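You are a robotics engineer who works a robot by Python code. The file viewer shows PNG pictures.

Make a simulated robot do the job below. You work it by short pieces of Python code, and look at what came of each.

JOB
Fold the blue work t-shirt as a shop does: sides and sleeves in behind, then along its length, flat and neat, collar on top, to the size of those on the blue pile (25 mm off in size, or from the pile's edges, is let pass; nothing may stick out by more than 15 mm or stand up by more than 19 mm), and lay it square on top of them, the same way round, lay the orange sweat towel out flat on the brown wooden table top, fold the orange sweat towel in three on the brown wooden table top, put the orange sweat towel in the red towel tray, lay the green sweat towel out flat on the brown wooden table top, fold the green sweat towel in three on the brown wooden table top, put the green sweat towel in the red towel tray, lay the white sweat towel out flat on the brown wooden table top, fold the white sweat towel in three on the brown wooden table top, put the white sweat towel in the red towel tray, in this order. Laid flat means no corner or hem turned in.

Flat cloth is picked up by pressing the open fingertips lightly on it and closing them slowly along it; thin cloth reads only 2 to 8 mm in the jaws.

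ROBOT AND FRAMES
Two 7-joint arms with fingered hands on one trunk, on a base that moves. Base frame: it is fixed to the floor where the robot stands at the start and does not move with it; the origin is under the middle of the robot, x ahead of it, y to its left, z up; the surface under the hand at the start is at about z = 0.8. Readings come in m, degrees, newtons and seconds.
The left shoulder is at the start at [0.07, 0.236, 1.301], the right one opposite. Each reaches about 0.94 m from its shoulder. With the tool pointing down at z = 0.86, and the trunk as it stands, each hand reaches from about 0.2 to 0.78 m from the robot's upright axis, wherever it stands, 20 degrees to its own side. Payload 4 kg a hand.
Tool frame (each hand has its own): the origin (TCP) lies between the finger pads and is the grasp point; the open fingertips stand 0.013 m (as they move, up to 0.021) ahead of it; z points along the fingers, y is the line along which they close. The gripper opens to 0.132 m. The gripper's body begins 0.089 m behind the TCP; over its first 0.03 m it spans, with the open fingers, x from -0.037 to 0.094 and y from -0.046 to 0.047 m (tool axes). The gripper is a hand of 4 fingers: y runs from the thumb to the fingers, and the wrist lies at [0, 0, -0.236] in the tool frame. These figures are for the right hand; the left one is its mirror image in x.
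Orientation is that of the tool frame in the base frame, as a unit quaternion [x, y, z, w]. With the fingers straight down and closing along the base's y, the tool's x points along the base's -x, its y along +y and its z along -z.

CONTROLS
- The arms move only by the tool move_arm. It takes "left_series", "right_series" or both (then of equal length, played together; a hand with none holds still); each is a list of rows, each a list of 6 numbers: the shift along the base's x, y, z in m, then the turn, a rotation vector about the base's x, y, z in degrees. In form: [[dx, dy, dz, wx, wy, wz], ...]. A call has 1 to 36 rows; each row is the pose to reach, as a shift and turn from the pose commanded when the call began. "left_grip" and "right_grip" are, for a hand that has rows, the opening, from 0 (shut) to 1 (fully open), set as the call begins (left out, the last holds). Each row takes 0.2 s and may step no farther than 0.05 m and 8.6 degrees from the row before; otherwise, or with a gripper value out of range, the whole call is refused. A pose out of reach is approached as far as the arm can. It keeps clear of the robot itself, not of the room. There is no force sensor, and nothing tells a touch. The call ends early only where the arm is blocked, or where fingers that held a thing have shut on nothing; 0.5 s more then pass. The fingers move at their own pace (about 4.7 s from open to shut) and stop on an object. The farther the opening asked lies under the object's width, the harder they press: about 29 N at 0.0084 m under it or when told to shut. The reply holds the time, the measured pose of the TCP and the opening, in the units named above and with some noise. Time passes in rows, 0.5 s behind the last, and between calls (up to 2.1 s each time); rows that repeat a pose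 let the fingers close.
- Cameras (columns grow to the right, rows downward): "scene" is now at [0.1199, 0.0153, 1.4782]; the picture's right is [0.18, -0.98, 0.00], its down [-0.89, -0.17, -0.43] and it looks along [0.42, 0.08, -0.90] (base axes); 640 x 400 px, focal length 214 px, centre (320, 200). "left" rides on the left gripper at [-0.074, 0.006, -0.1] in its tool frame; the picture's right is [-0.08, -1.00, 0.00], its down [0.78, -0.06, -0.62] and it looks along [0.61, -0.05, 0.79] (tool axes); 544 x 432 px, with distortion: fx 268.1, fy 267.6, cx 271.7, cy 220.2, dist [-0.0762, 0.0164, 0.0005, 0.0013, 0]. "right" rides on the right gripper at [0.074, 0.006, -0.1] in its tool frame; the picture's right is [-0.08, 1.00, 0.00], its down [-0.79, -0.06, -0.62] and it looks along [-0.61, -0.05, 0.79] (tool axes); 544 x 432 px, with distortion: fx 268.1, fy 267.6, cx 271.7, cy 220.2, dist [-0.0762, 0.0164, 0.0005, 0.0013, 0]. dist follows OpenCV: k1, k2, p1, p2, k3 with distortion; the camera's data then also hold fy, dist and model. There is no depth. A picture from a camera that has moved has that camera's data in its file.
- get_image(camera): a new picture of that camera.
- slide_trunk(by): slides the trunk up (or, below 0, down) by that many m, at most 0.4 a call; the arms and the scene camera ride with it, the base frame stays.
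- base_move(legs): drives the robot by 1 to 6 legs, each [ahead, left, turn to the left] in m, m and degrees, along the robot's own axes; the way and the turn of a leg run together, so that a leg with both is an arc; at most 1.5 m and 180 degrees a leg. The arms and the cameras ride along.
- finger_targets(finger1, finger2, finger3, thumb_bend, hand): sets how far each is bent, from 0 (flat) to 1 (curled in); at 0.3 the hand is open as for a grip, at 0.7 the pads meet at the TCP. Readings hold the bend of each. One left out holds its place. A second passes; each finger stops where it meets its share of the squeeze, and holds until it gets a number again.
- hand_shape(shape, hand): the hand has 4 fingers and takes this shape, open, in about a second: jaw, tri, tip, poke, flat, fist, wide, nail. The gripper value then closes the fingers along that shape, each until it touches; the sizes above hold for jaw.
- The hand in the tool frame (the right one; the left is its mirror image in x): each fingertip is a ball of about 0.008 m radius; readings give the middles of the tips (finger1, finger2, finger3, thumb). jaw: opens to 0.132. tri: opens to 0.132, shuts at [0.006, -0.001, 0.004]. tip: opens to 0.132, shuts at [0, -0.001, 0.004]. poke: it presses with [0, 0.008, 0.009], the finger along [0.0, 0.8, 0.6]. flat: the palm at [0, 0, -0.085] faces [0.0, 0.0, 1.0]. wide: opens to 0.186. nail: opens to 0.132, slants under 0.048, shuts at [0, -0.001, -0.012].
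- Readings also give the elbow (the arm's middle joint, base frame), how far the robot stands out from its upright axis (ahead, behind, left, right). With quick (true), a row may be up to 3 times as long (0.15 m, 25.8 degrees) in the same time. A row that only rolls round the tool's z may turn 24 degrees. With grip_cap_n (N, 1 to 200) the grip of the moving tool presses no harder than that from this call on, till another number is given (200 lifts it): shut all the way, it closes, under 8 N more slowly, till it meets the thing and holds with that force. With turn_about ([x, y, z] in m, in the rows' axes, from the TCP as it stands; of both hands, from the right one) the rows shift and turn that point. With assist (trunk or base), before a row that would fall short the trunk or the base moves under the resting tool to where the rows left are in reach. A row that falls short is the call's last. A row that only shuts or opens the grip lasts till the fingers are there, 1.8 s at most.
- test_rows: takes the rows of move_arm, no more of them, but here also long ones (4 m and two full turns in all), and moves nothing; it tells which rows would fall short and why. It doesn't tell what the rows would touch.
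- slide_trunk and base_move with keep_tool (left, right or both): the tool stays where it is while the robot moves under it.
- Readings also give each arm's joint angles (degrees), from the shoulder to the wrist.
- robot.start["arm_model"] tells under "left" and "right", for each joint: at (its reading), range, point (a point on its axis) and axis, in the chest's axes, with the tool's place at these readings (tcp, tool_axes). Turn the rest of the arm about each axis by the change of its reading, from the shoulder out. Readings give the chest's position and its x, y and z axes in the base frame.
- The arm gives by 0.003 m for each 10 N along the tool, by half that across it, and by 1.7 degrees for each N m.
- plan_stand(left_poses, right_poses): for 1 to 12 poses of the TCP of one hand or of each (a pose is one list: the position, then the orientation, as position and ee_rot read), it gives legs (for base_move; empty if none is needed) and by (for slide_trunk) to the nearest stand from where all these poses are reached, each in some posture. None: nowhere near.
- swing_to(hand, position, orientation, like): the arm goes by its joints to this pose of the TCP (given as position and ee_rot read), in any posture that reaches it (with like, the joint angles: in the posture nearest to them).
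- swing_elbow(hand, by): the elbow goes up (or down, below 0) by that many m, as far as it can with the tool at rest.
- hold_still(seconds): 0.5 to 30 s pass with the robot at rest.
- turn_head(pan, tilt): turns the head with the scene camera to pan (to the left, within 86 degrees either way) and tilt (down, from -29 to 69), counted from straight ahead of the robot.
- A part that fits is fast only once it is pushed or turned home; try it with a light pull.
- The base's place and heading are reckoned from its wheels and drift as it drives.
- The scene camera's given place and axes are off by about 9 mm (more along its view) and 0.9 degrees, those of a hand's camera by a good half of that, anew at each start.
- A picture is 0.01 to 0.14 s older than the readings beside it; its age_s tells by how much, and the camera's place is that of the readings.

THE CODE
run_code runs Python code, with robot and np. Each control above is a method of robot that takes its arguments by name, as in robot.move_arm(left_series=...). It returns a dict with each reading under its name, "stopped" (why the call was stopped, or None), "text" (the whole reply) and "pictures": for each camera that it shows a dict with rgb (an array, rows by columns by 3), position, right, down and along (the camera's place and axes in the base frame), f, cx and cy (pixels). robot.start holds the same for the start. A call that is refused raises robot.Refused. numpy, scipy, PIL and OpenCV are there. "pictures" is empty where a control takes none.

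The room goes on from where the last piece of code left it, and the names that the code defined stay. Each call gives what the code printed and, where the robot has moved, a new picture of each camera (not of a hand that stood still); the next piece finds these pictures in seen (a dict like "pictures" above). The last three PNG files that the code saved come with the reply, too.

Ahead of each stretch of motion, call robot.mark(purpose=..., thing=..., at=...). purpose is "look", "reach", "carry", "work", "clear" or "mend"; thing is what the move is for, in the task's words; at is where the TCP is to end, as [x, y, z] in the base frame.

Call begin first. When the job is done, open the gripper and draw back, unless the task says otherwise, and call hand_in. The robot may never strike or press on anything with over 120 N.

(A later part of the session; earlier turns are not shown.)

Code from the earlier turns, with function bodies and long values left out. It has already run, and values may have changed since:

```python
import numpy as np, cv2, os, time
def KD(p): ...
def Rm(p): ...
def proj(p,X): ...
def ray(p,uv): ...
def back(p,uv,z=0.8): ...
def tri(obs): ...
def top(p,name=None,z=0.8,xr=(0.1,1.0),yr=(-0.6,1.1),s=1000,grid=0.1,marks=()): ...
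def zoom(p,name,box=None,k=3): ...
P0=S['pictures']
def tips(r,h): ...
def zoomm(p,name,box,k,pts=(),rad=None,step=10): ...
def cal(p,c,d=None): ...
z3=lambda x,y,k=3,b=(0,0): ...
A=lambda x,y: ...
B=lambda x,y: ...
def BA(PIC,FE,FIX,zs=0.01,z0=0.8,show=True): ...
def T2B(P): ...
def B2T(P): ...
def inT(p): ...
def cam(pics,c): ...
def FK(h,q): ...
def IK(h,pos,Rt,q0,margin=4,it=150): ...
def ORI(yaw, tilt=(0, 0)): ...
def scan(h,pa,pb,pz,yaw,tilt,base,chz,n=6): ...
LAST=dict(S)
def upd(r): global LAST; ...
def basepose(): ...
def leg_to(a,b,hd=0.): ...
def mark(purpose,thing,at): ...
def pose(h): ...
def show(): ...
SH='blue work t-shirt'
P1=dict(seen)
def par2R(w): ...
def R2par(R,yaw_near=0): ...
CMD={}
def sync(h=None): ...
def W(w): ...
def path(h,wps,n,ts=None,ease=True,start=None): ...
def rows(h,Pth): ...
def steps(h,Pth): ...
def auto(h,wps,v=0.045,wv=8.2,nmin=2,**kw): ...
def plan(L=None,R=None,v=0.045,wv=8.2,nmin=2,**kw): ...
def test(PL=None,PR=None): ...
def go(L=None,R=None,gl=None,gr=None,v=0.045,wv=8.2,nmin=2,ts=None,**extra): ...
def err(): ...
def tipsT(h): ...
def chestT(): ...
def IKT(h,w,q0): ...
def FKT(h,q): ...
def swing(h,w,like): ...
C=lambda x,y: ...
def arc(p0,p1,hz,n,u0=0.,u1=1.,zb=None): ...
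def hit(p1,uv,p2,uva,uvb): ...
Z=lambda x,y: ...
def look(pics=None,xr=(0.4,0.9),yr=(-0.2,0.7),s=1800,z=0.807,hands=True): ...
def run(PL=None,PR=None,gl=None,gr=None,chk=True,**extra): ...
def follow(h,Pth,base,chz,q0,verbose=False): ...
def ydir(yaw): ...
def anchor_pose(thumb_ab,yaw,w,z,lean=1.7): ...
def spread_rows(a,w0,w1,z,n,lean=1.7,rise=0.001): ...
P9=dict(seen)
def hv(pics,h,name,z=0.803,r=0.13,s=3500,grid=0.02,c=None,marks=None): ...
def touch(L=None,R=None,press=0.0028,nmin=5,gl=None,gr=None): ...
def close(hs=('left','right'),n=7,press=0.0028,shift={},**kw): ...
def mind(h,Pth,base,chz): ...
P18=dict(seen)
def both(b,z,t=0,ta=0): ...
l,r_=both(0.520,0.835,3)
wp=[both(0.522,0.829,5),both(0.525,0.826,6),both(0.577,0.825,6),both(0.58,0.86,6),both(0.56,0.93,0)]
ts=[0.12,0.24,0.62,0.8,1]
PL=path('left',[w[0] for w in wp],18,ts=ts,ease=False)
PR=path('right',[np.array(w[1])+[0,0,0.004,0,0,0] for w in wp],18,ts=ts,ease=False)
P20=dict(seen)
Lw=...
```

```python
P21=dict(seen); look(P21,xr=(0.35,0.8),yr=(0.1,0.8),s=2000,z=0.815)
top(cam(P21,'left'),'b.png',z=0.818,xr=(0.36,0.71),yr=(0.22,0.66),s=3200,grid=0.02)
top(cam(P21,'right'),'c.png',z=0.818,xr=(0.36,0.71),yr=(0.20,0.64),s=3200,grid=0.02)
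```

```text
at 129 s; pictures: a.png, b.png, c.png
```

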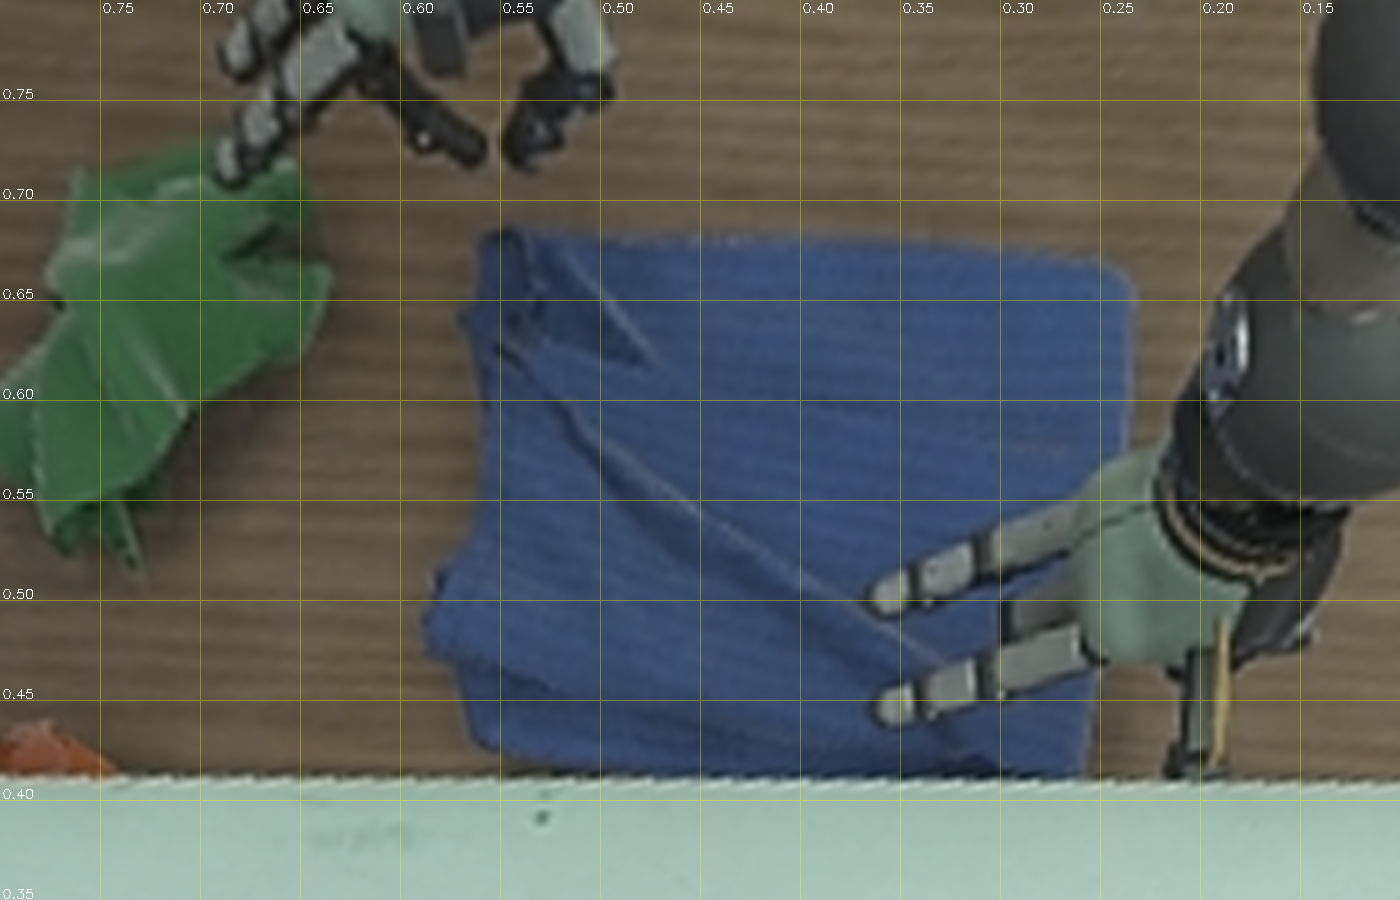

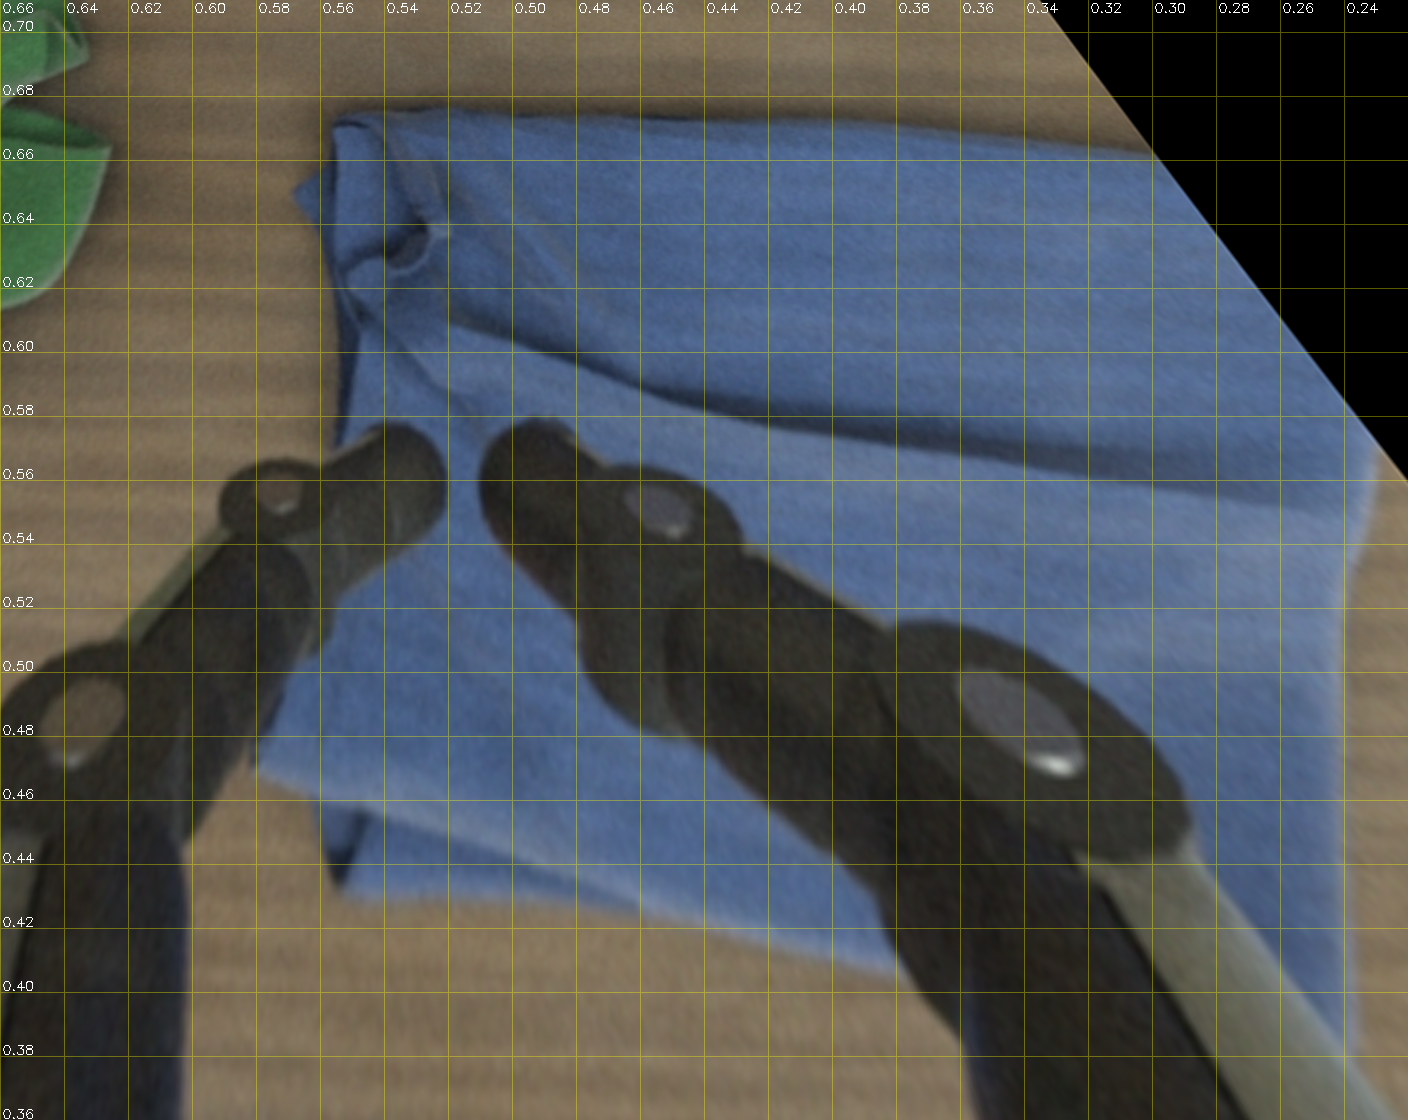

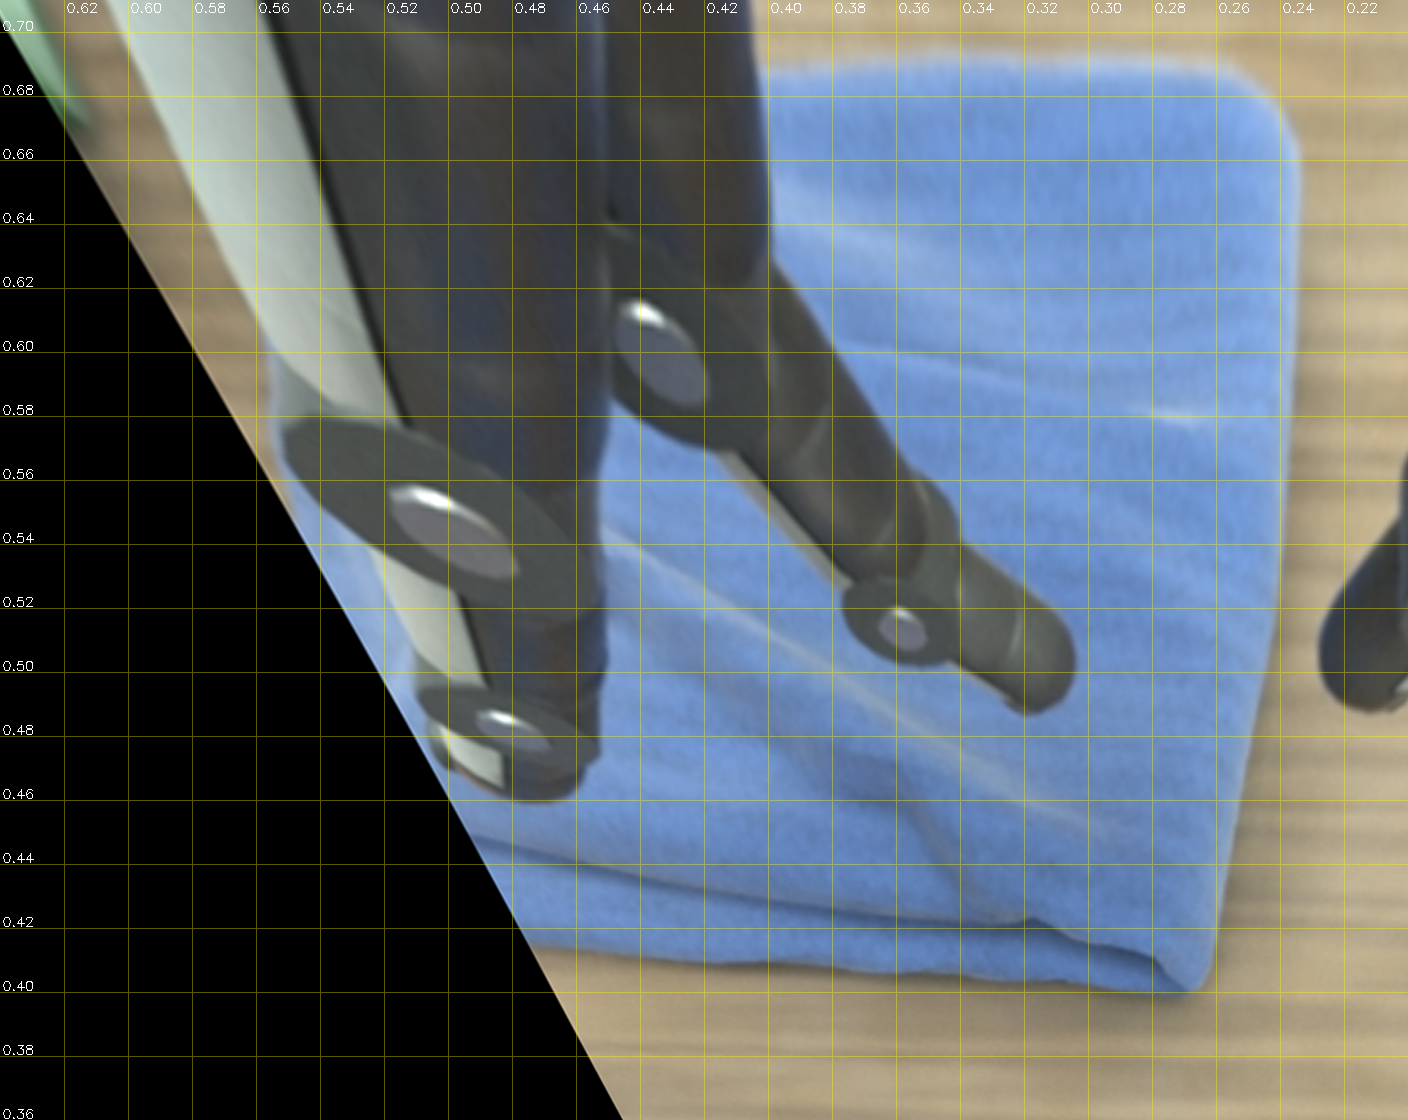

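```python
mark('mend',SH,[0.46,0.552,0.82])
go([[0.66,0.545,0.86,-12,0,8]],[[0.47,0.47,0.91,0,0,0],[0.505,0.553,0.86,0,0,0]],gl=0.003,gr=0.003,nmin=8)
go([[0.661,0.546,0.8165,-12,0,8]],[[0.505,0.553,0.8195,0,0,0]],nmin=5); err()
```

```text
left meas-cmd mm [0.6 1.2 1.1] deg [-0.4  0.1  0.2] w 0.0032 bend [0.02, 0.69, 0.0, 0.69]
right meas-cmd mm [0.2 1.8 1.8] deg [-0.2  0.  -0.2] w 0.0042 bend [0.01, 0.7, 0.05, 0.69]
at 134 s; pictures: scene, right, left
```

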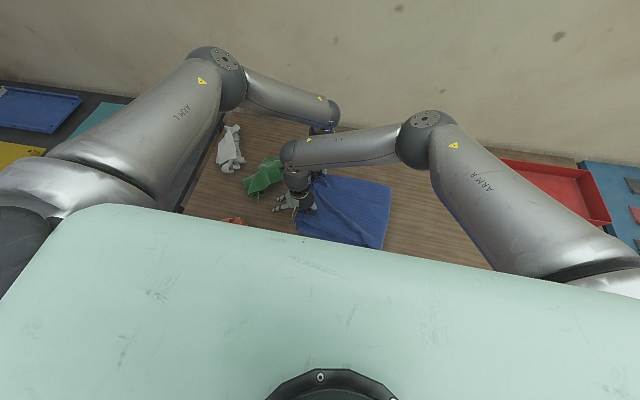

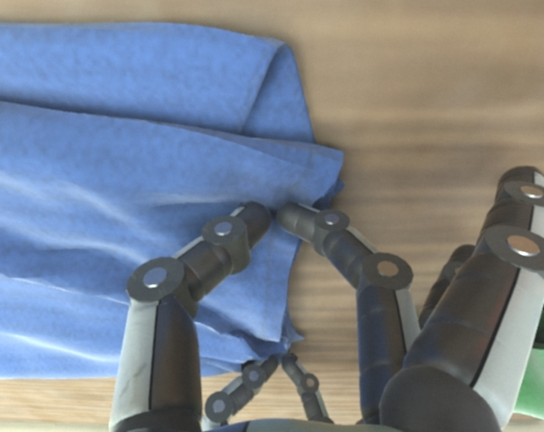

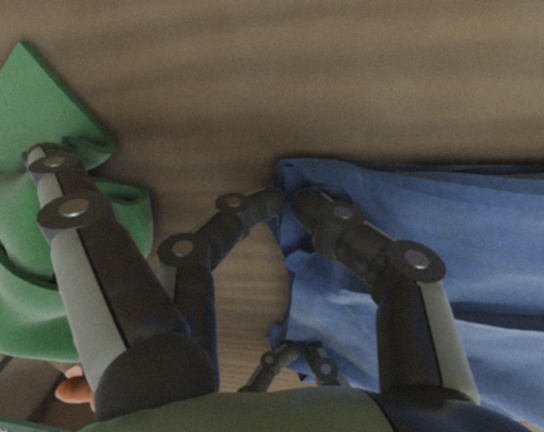

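```python
wl=[0.661,0.546,0.814,-12,0,8]
run(np.array([W(wl)]*8),path('right',[[0.505,0.553,0.8205,0,0,0],[0.458,0.551,0.8212,0,0,0]],8,ts=[0.2,1],ease=False)); err()
```

```text
left meas-cmd mm [0.8 1.2 3.1] deg [-0.6  0.1  0.2] w 0.0024 bend [0.02, 0.69, 0.0, 0.69]
right meas-cmd mm [0.9 2.  1.1] deg [-0.3 -0.2 -0.2] w 0.0021 bend [0.01, 0.68, 0.0, 0.7]
at 139 s; pictures: scene, right
```

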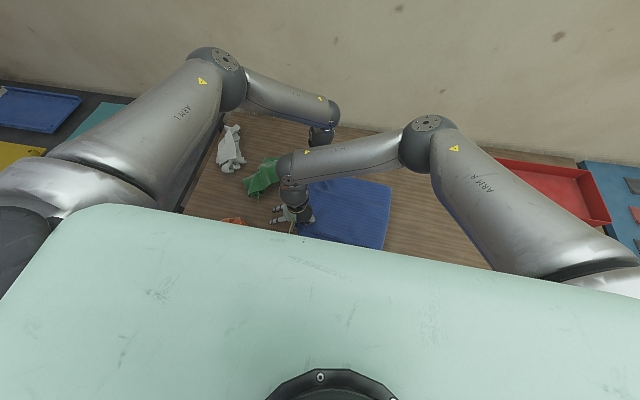

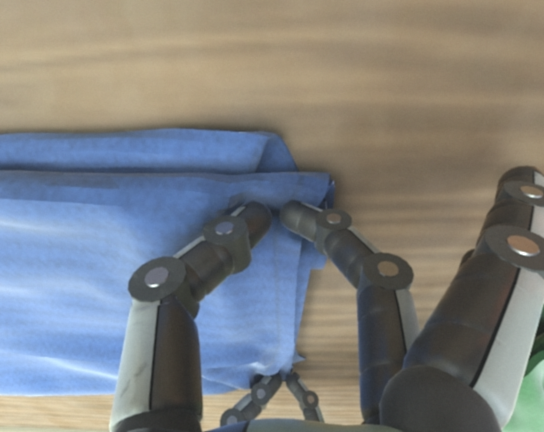

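```python
mark('reach',SH,[0.635,0.25,0.815])
go([[0.661,0.546,0.85,-12,0,6],[0.65,0.48,0.95,0,0,0],[0.64,0.42,0.96,0,0,0]],[[0.458,0.551,0.855,0,0,0],[0.445,0.48,0.95,0,0,0],[0.435,0.42,0.96,0,0,0]],gl=0.04,gr=0.04,nmin=9)
```

```text
at 142 s; pictures: scene, right, left
```

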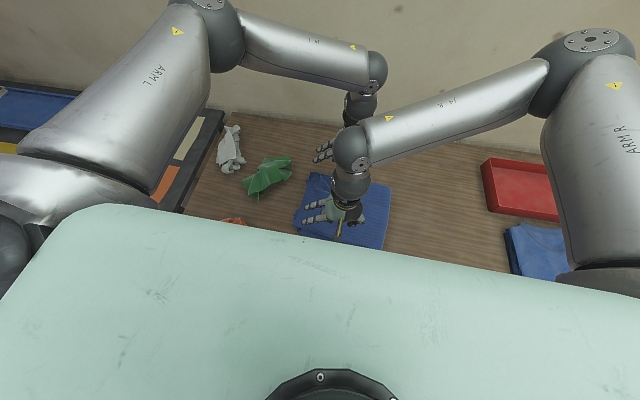

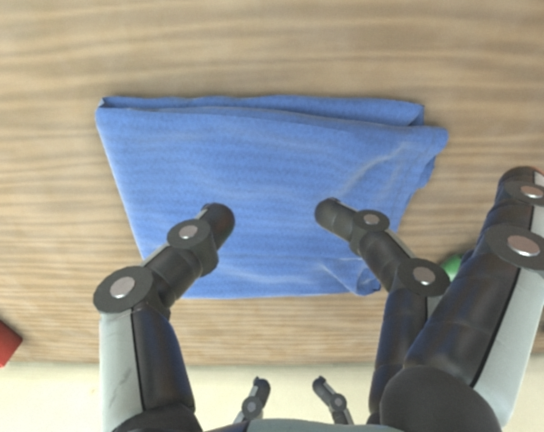

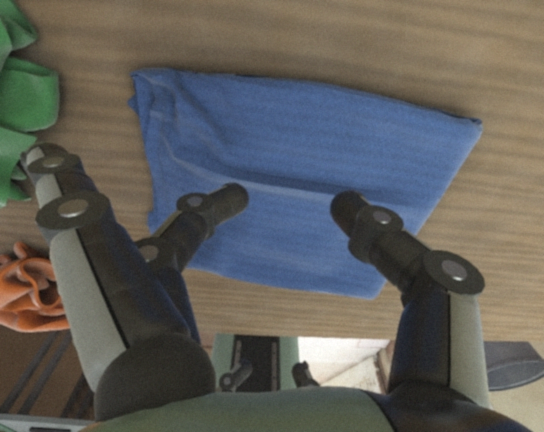

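```python
P22=dict(seen)
top(cam(P22,'left'),'b.png',z=0.82,xr=(0.36,0.71),yr=(0.20,0.64),s=3200,grid=0.02)
top(cam(P22,'right'),'c.png',z=0.82,xr=(0.36,0.71),yr=(0.20,0.64),s=3200,grid=0.02)
zoom(P18['left'],'a.png',(400,280,544,432),5)
l18=cam(P18,'left'); l0T=cam(P0,'left'); l1T=cam(P1,'left'); l9=cam(P9,'left')
print('bin foot on floor',np.round(back(l18,[(462,326),(520,324)],0.0),2),np.round(back(l0T,[(495,248),(530,220)],0.0),2),np.round(back(l1T,[(478,280),(505,267)],0.0),2))
for z in(0.3,0.4,0.5): print(z,np.round(back(l18,[(477,378),(543,366),(510,384)],z),2).tolist(),np.round(back(l9,[(57,375),(0,362)],z),2).tolist())
```

```text
bin foot on floor [[-1.14 -1.21  0.  ]
 [-1.11 -1.71  0.  ]] [[-0.84 -0.87  0.  ]
 [-0.62 -1.01  0.  ]] [[-0.79 -0.93  0.  ]
 [-0.64 -1.06  0.  ]]
0.3 [[-1.41, -1.32, 0.3], [-1.2, -1.74, 0.3], [-1.54, -1.7, 0.3]] [[-0.97, -1.7, 0.3], [-1.32, -1.54, 0.3]]
0.4 [[-1.14, -1.09, 0.4], [-0.96, -1.46, 0.4], [-1.26, -1.43, 0.4]] [[-0.77, -1.4, 0.4], [-1.08, -1.26, 0.4]]
0.5 [[-0.88, -0.87, 0.5], [-0.72, -1.19, 0.5], [-0.98, -1.16, 0.5]] [[-0.57, -1.11, 0.5], [-0.84, -0.99, 0.5]]
at 142 s; pictures: b.png, c.png, a.png
```

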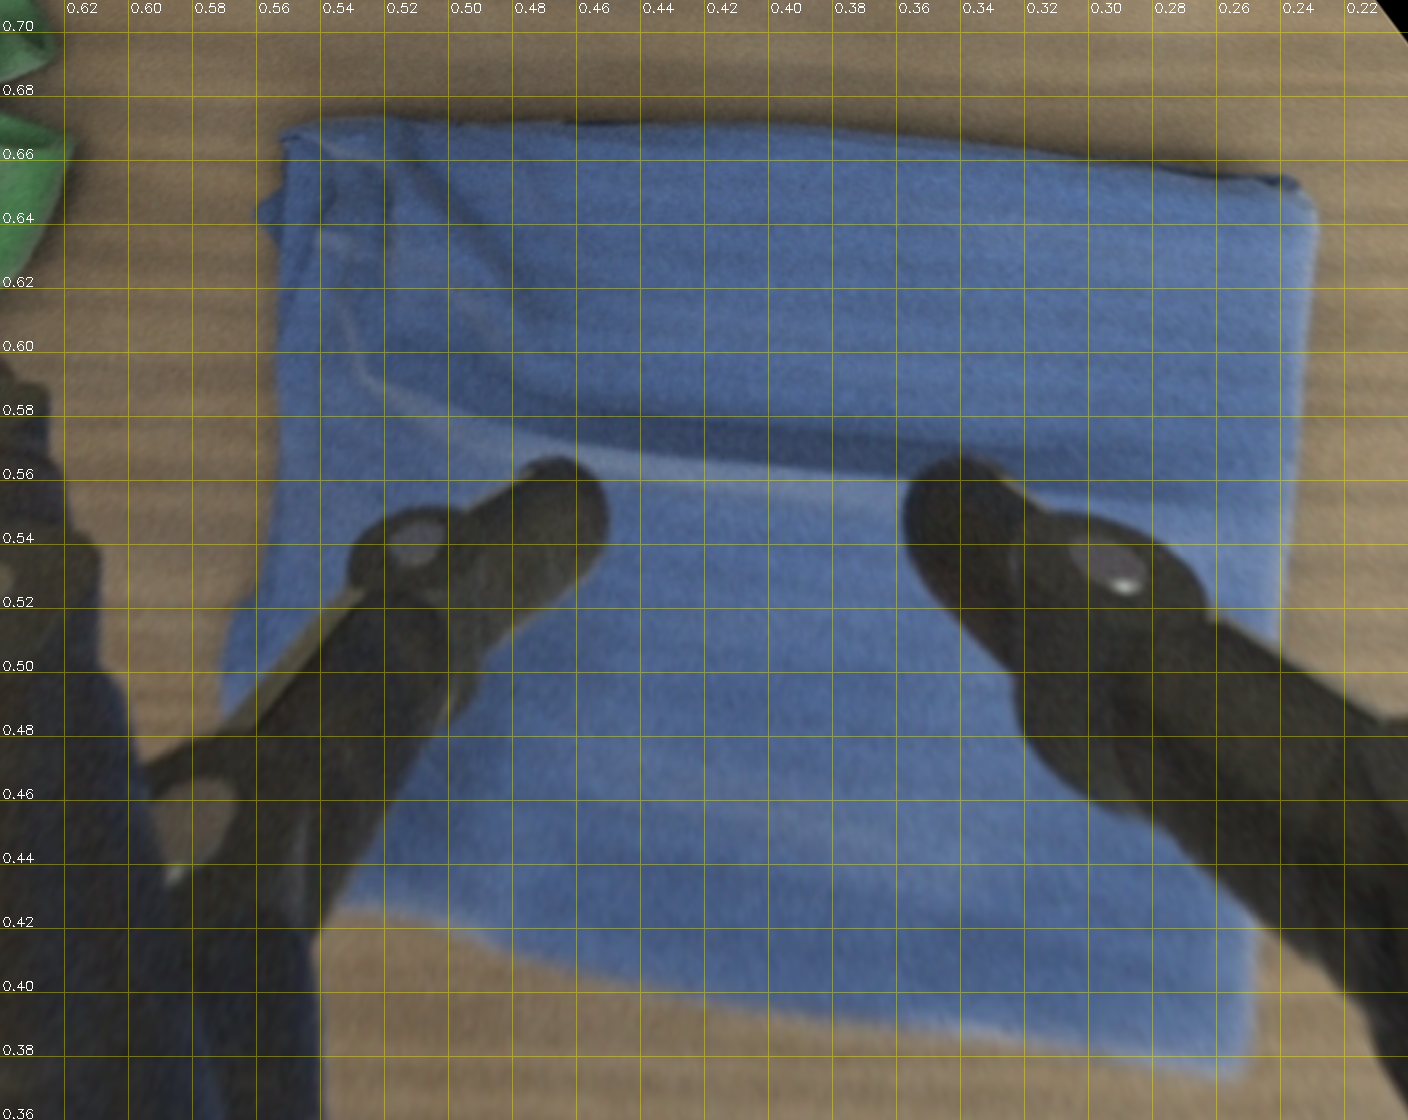

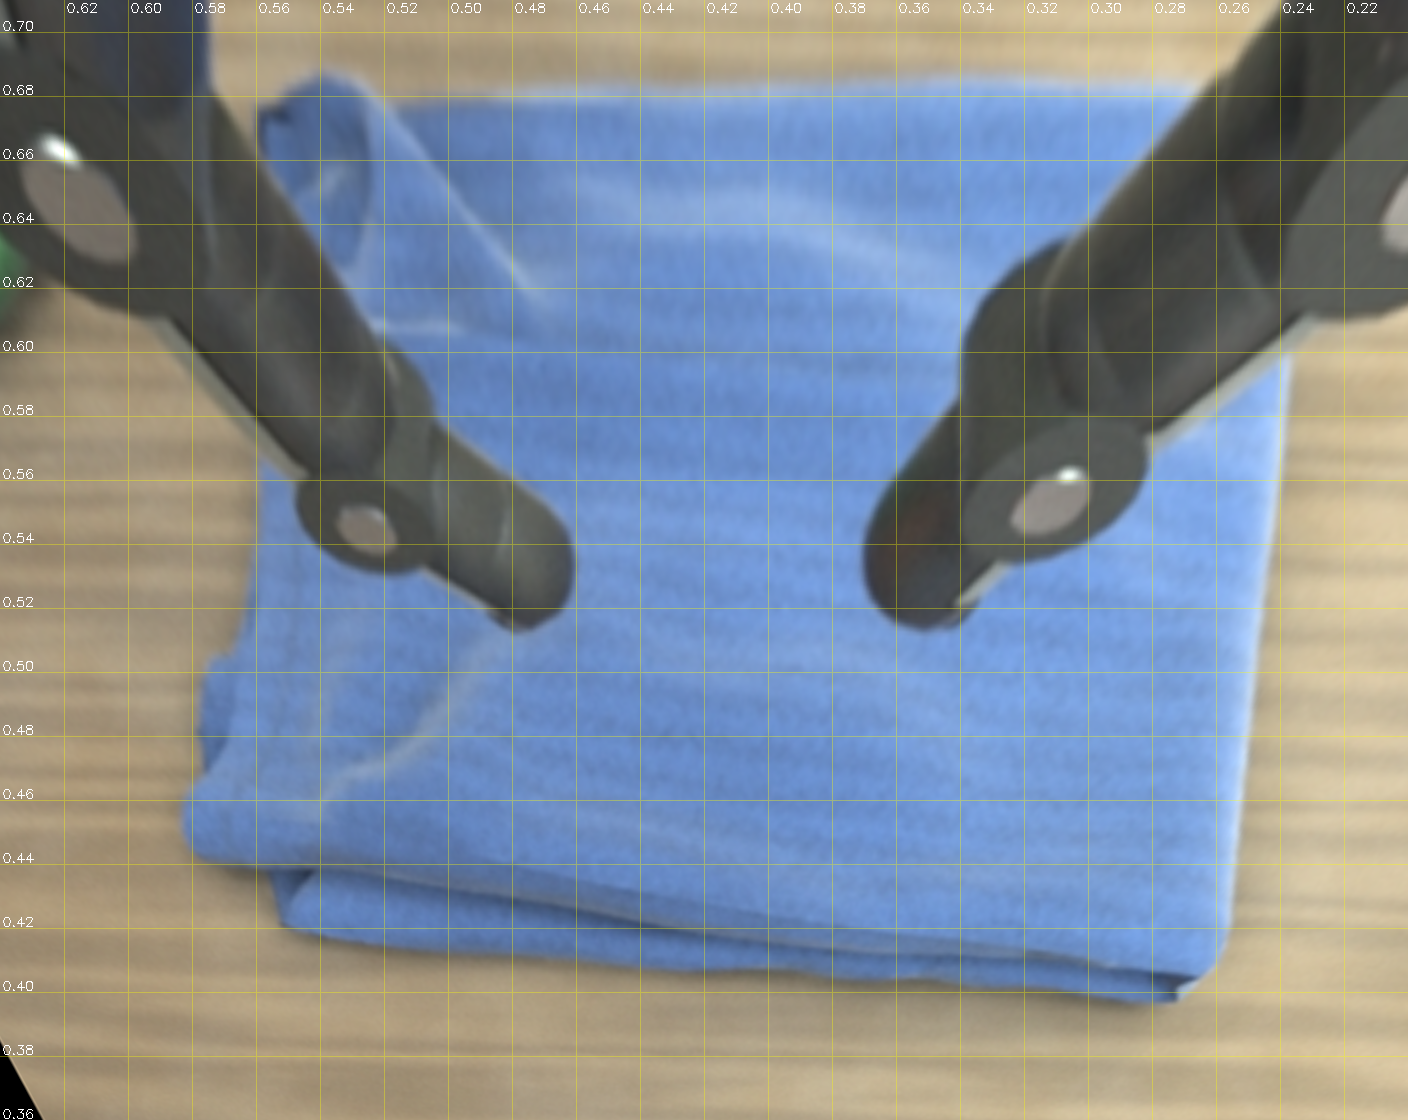

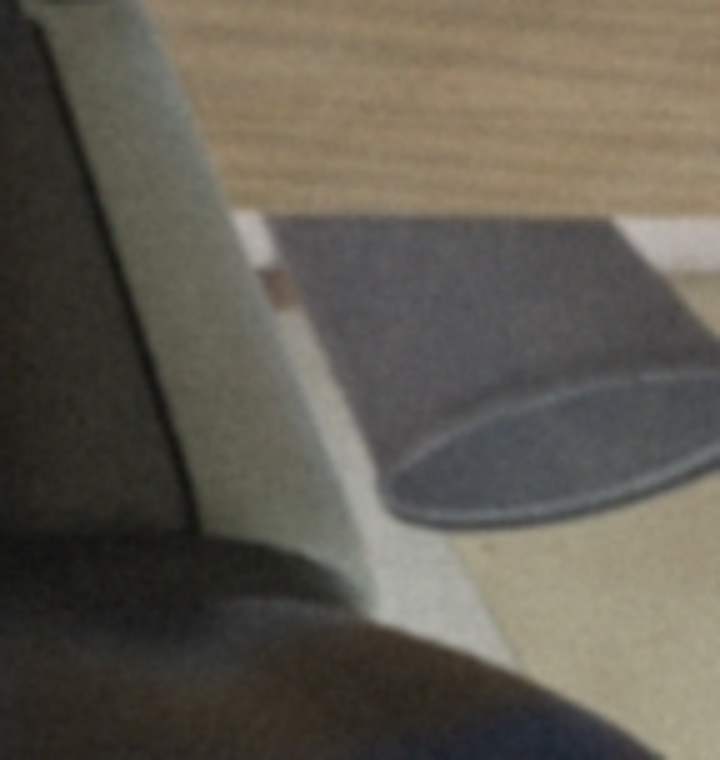

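```python
upd(robot.hand_shape(shape='jaw',hand='left')); upd(robot.hand_shape(shape='jaw',hand='right'))
upd(robot.base_move(legs=[leg_to(0.11,0.25,0)])); sync()
go([[0.622,0.241,0.875,-5,0,9]],[[0.437,0.262,0.875,-5,0,9]],gl=0.042,gr=0.042,nmin=14)
show(); err(); print(LAST['left_fingertips'],LAST['right_fingertips'])
```

```text
left [0.6221 0.2424 0.8753] y [0.09 0.98 0.15] z [-0.    0.16 -0.99] w 0.0423 jaw [84.9, -6.1, -121.0, 68.8, -68.4, 3.8, -107.5] elb [0.52 0.42 1.33]
right [0.4376 0.2635 0.8751] y [0.08 0.98 0.16] z [-0.    0.16 -0.99] w 0.0413 jaw [81.2, 11.7, -118.6, 114.0, -55.6, -21.2, 101.1] elb [ 0.51 -0.03  1.3 ]
base [ 0.1078  0.2509 -0.4428] chest 1.372 t 149.6
left meas-cmd mm [0.1 1.4 0.3] deg [-0.   0.1 -0.1] w 0.0423 bend [0.57, 0.57, 0.58, 0.57]
right meas-cmd mm [0.6 1.5 0.1] deg [0.1 0.2 0.2] w 0.0413 bend [0.57, 0.57, 0.57, 0.57]
[[-0.0233, 0.0288, 0.0047], [0.0001, 0.0292, 0.0044], [0.0229, 0.028, 0.0047], [-0.0001, -0.0311, 0.0038]] [[0.0237, 0.0291, 0.006], [0.0003, 0.0286, 0.005], [-0.0228, 0.0286, 0.0052], [0.0004, -0.0312, 0.0032]]
at 150 s; pictures: scene, right, left
```

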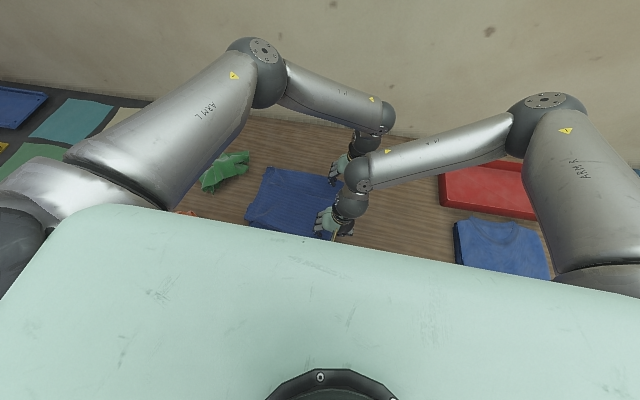

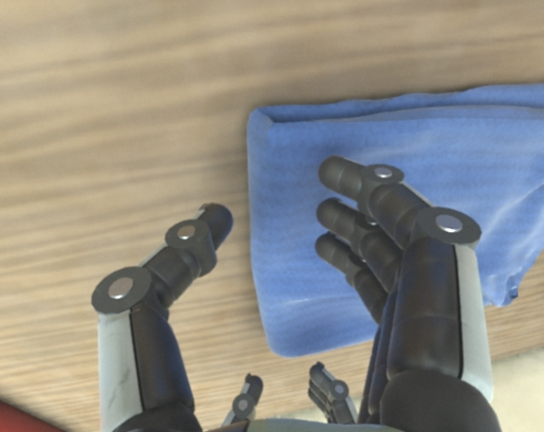

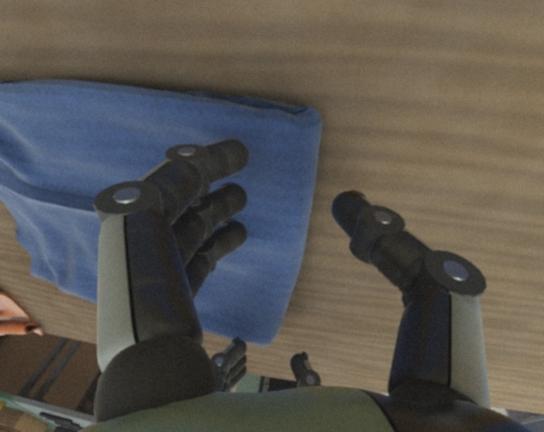

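```python
P23=dict(seen); hv(P23,'left','b.png',z=0.82,r=0.1,marks=tipsT('left')); hv(P23,'right','c.png',z=0.82,r=0.1,marks=tipsT('right'))
```

```text
at 150 s; pictures: b.png, c.png
```

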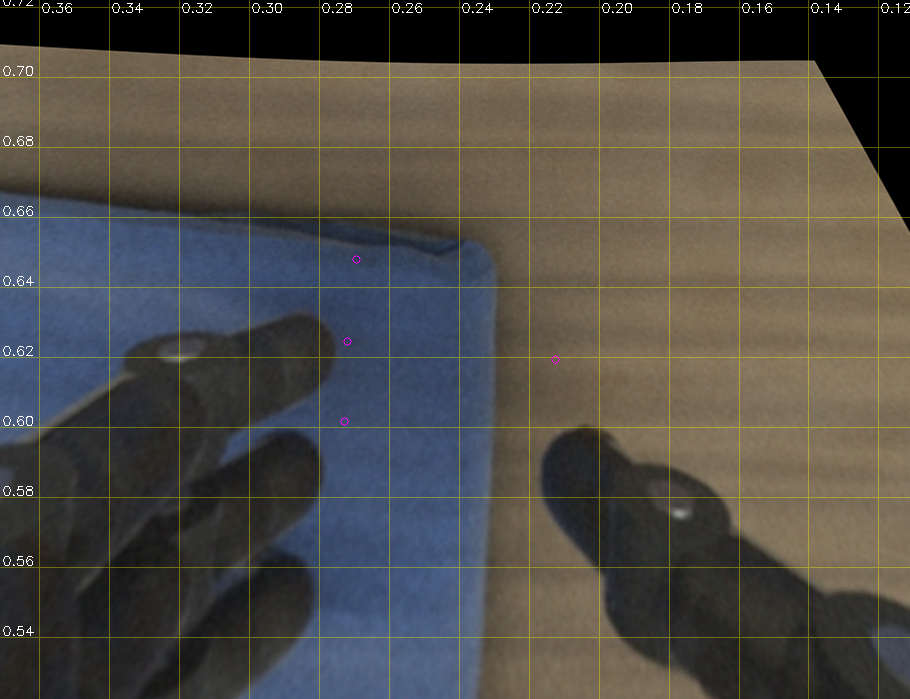

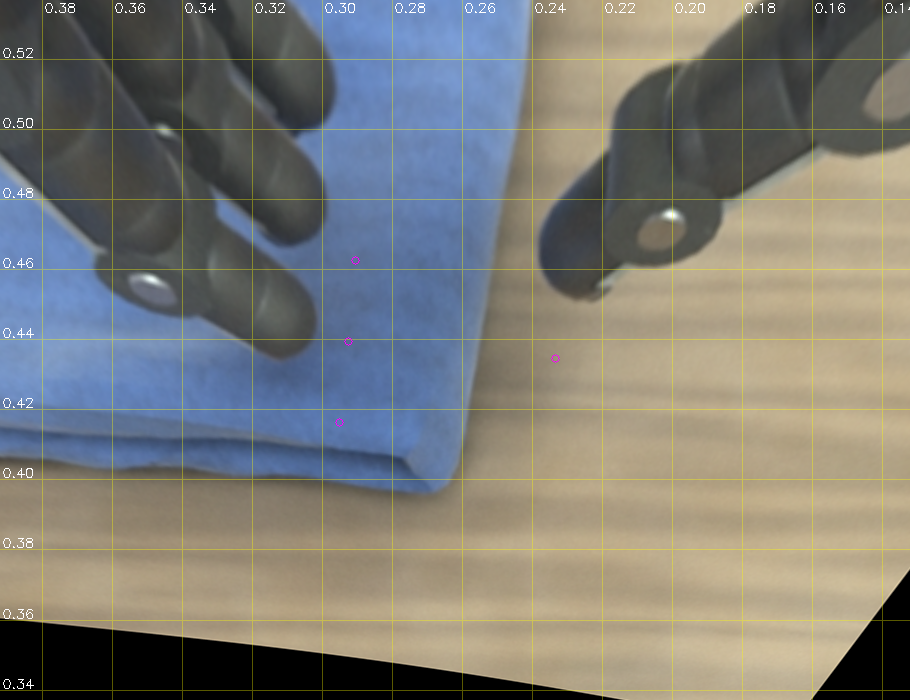

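```python
go([[0.619,0.241,0.8135,-5,0,9]],[[0.438,0.266,0.8175,-5,0,9]],nmin=6); err()
mark('carry',SH,[0.27,-0.32,0.865])
wl=CMD['left'].copy(); wr=CMD['right'].copy()
PL=np.array([wl]*10); PR=np.array([wr]*10)
PL[:,2]+=np.linspace(0,0.002,10); PR[:,2]+=np.linspace(0,0.002,10)
run(PL,PR,gl=0,gr=0); err(); print(LAST['left_fingertips'],LAST['right_fingertips'])
```

```text
left meas-cmd mm [-0.4  1.5  1.8] deg [ 0.3 -0.1 -0.1] w 0.0423 bend [0.57, 0.57, 0.58, 0.57]
right meas-cmd mm [-0.3  0.6  3.2] deg [-0.   0.1  0.2] w 0.0416 bend [0.57, 0.57, 0.58, 0.57]
left meas-cmd mm [-0.   3.2  1.9] deg [-0.1 -0.1 -0.1] w 0.007 bend [0.71, 0.67, 0.71, 0.68]
right meas-cmd mm [0.3 3.  2.4] deg [0.3 0.  0.2] w 0.0066 bend [0.7, 0.66, 0.7, 0.69]
[[-0.0224, 0.0069, 0.0042], [0.0005, 0.014, 0.005], [0.0227, 0.0058, 0.0034], [-0.0001, -0.0085, 0.0012]] [[0.0232, 0.0085, 0.0039], [-0.0004, 0.0141, 0.0044], [-0.0231, 0.0083, 0.0053], [0.0001, -0.009, 0.0022]]
at 156 s; pictures: scene, right, left
```

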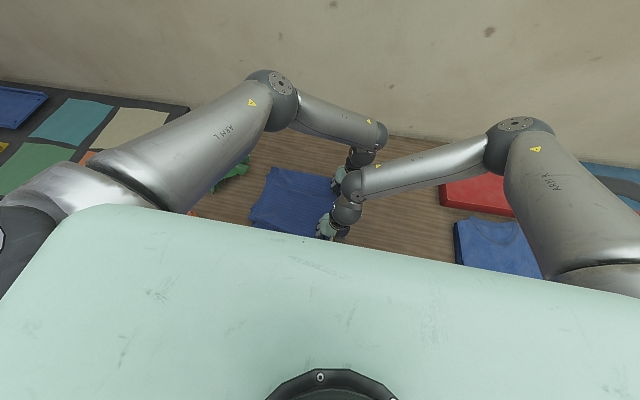

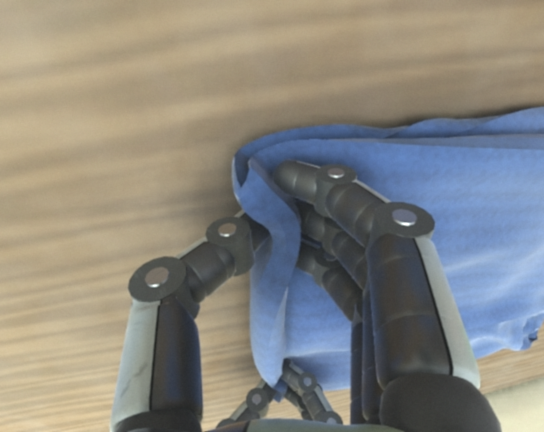

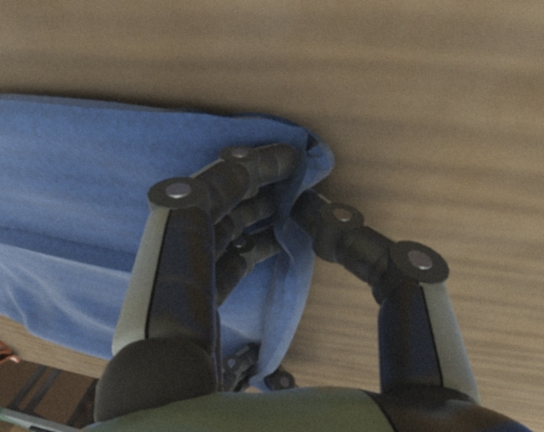

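```python
go([[0.62,0.262,0.90,-5,0,5],[0.615,0.29,1.0,-5,0,0],[0.60,0.285,1.10,-5,0,0]],[[0.439,0.287,0.904,-5,0,5],[0.434,0.315,1.004,-5,0,0],[0.419,0.31,1.104,-5,0,0]],v=0.03)
upd(robot.slide_trunk(by=0.085)); sync(); show()
```

```text
left [0.6002 0.2866 1.1843] y [ 0.09  1.   -0.  ] z [-0. -0. -1.] w 0.0028 jaw [112.8, 15.2, -111.6, 103.3, -69.9, 17.8, -97.6] elb [0.5  0.55 1.58]
right [0.419  0.3117 1.1884] y [0.08 1.   0.  ] z [ 0.  0. -1.] w 0.0063 jaw [112.9, -1.0, -98.7, 122.2, -69.9, 14.2, 128.4] elb [0.5  0.05 1.59]
base [ 0.1077  0.2509 -0.4428] chest 1.4564 t 165.4
at 166 s; pictures: scene, right, left
```

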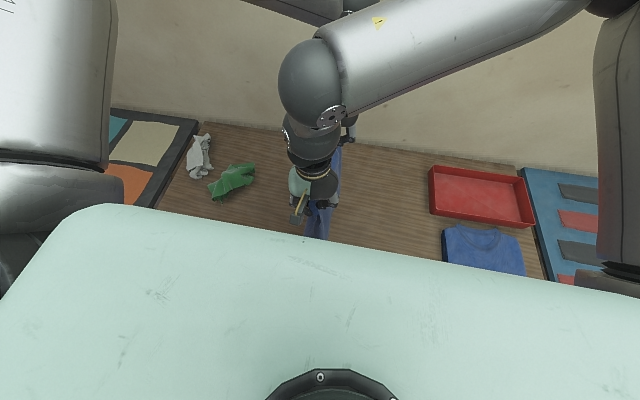

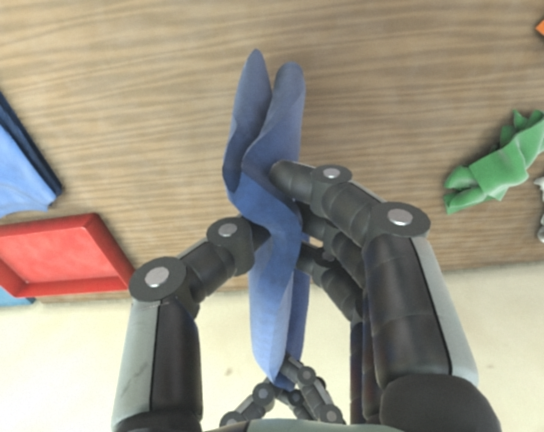

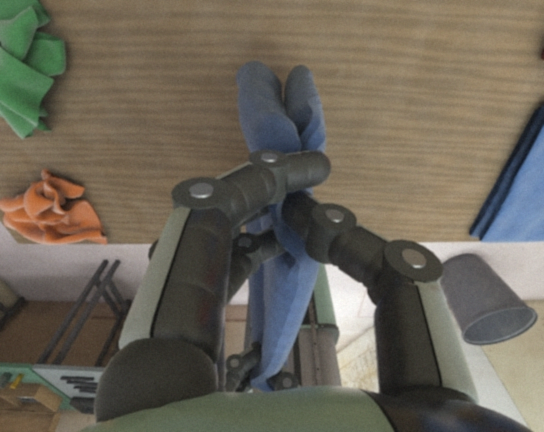

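```python
P24=dict(seen); print(LAST['left_fingertips'],LAST['left_bend'],LAST['right_fingertips'],LAST['right_bend'])
zoom(P24['left'],'b.png',(180,40,400,400),4); zoom(P24['right'],'c.png',(180,40,400,420),4)
```

```text
[[-0.0233, -0.006, -0.0007], [-0.0001, 0.0149, 0.0057], [0.0227, 0.0028, 0.0038], [-0.0001, -0.0038, 0.0003]] [0.77, 0.66, 0.72, 0.71] [[0.0232, 0.006, 0.0033], [-0.0003, 0.0142, 0.0064], [-0.0224, 0.0086, 0.004], [0.0003, -0.0079, 0.0021]] [0.71, 0.66, 0.7, 0.69]
at 166 s; pictures: b.png, c.png
```

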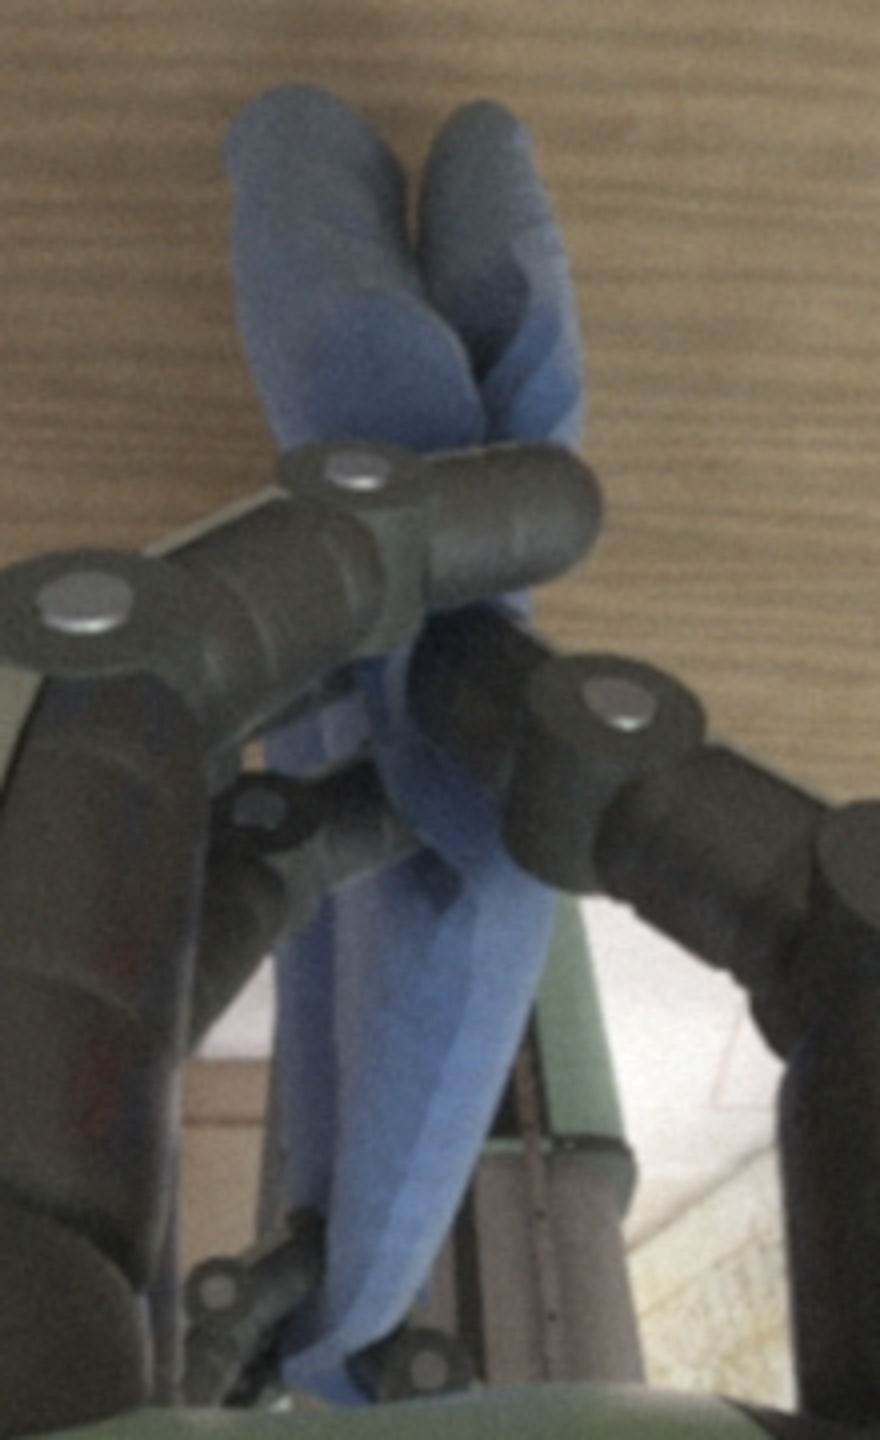

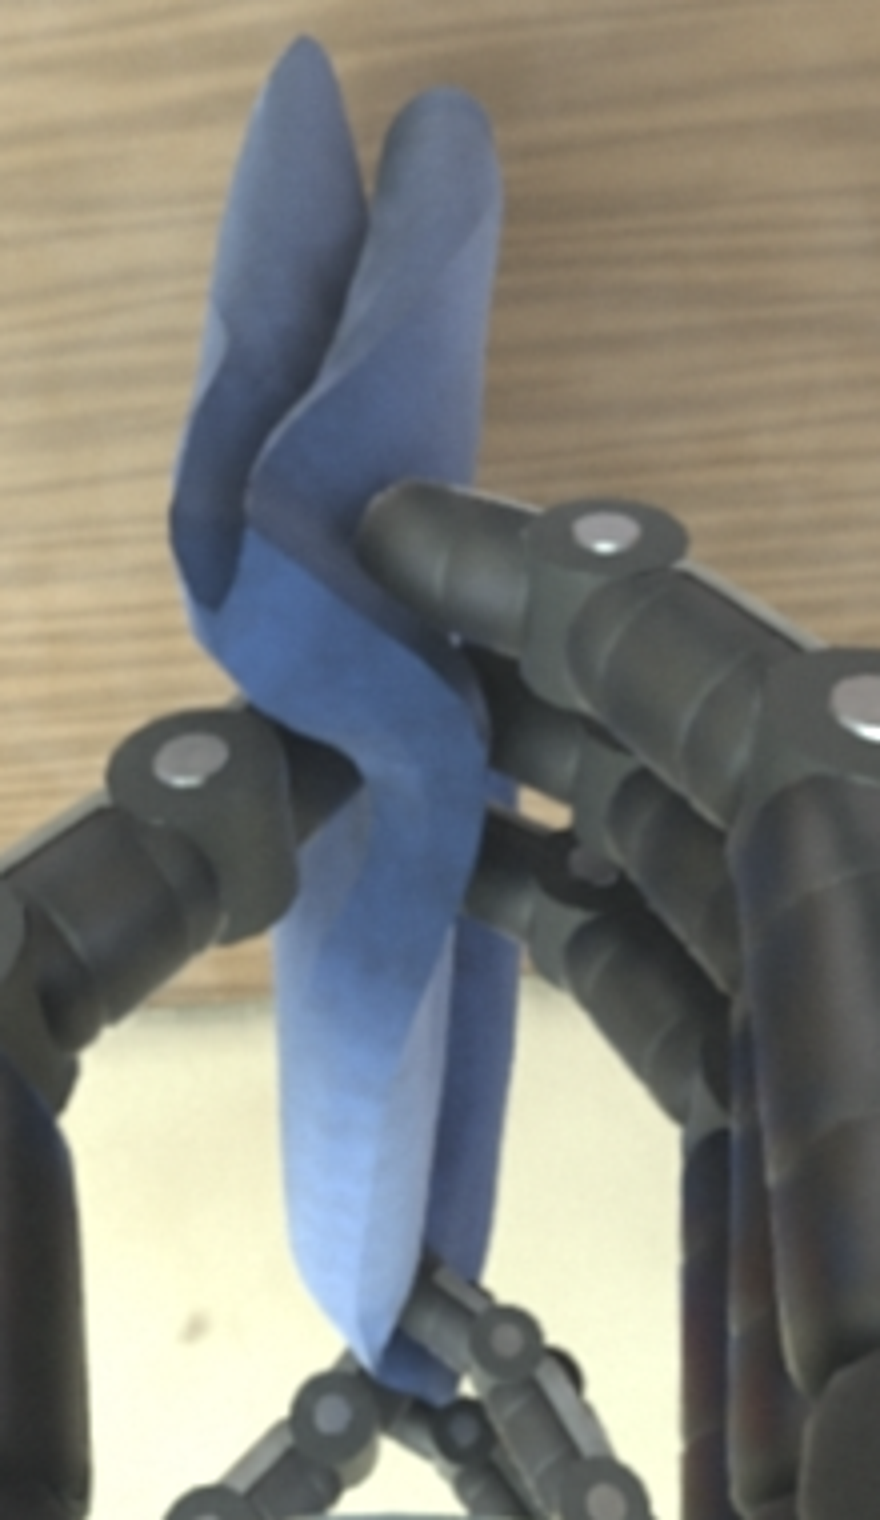

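```python
c0=(CMD['left'][:3]+CMD['right'][:3])/2; hvv=(CMD['left'][:3]-CMD['right'][:3])/2; hs=np.linalg.norm(hvv[:2]); ang0=np.degrees(np.arctan2(hvv[1],hvv[0])); print(c0,hs,ang0)
def pair(c,ang,t,dz=0.0,hs_=None):
    u=np.array([np.cos(np.radians(ang)),np.sin(np.radians(ang))])*(hs if hs_ is None else hs_); yaw=ang+2.9; d=-ydir(ang)*t
    return np.array([c[0]+u[0],c[1]+u[1],c[2]-0.002+dz,yaw,d[0],d[1]]),np.array([c[0]-u[0],c[1]-u[1],c[2]+0.002-dz,yaw,d[0],d[1]])
n=17; u=np.arange(1,n+1)/n; u=0.5*u+0.5*u*u*(3-2*u)
c1=np.array([0.70,0.25,1.20])
PP=[pair(c0+(c1-c0)*x**1.6,ang0+(90-ang0)*x,35*x**2) for x in u]
PL=np.array([p[0] for p in PP]); PR=np.array([p[1] for p in PP]); print(steps('left',PL),steps('right',PR))
test(PL,PR);
```

```text
[0.50958435 0.29911356 1.18635   ] 0.0914917072744847 -7.8893838758377095
(np.float64(0.009671918157490774), np.float64(7.708182992849933)) (np.float64(0.027947755651871492), np.float64(7.708182992849933))
17 rows: every row is in reach
left fingertips at the last pose, as now bent (base frame): [[0.605, 0.512, 1.203], [0.598, 0.486, 1.185], [0.612, 0.466, 1.194], [0.609, 0.49, 1.201]]
right fingertips at the last pose, as now bent (base frame): [[0.651, 0.287, 1.197], [0.64, 0.308, 1.19], [0.637, 0.331, 1.194], [0.655, 0.312, 1.206]]
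at 167 s; pictures: scene
```

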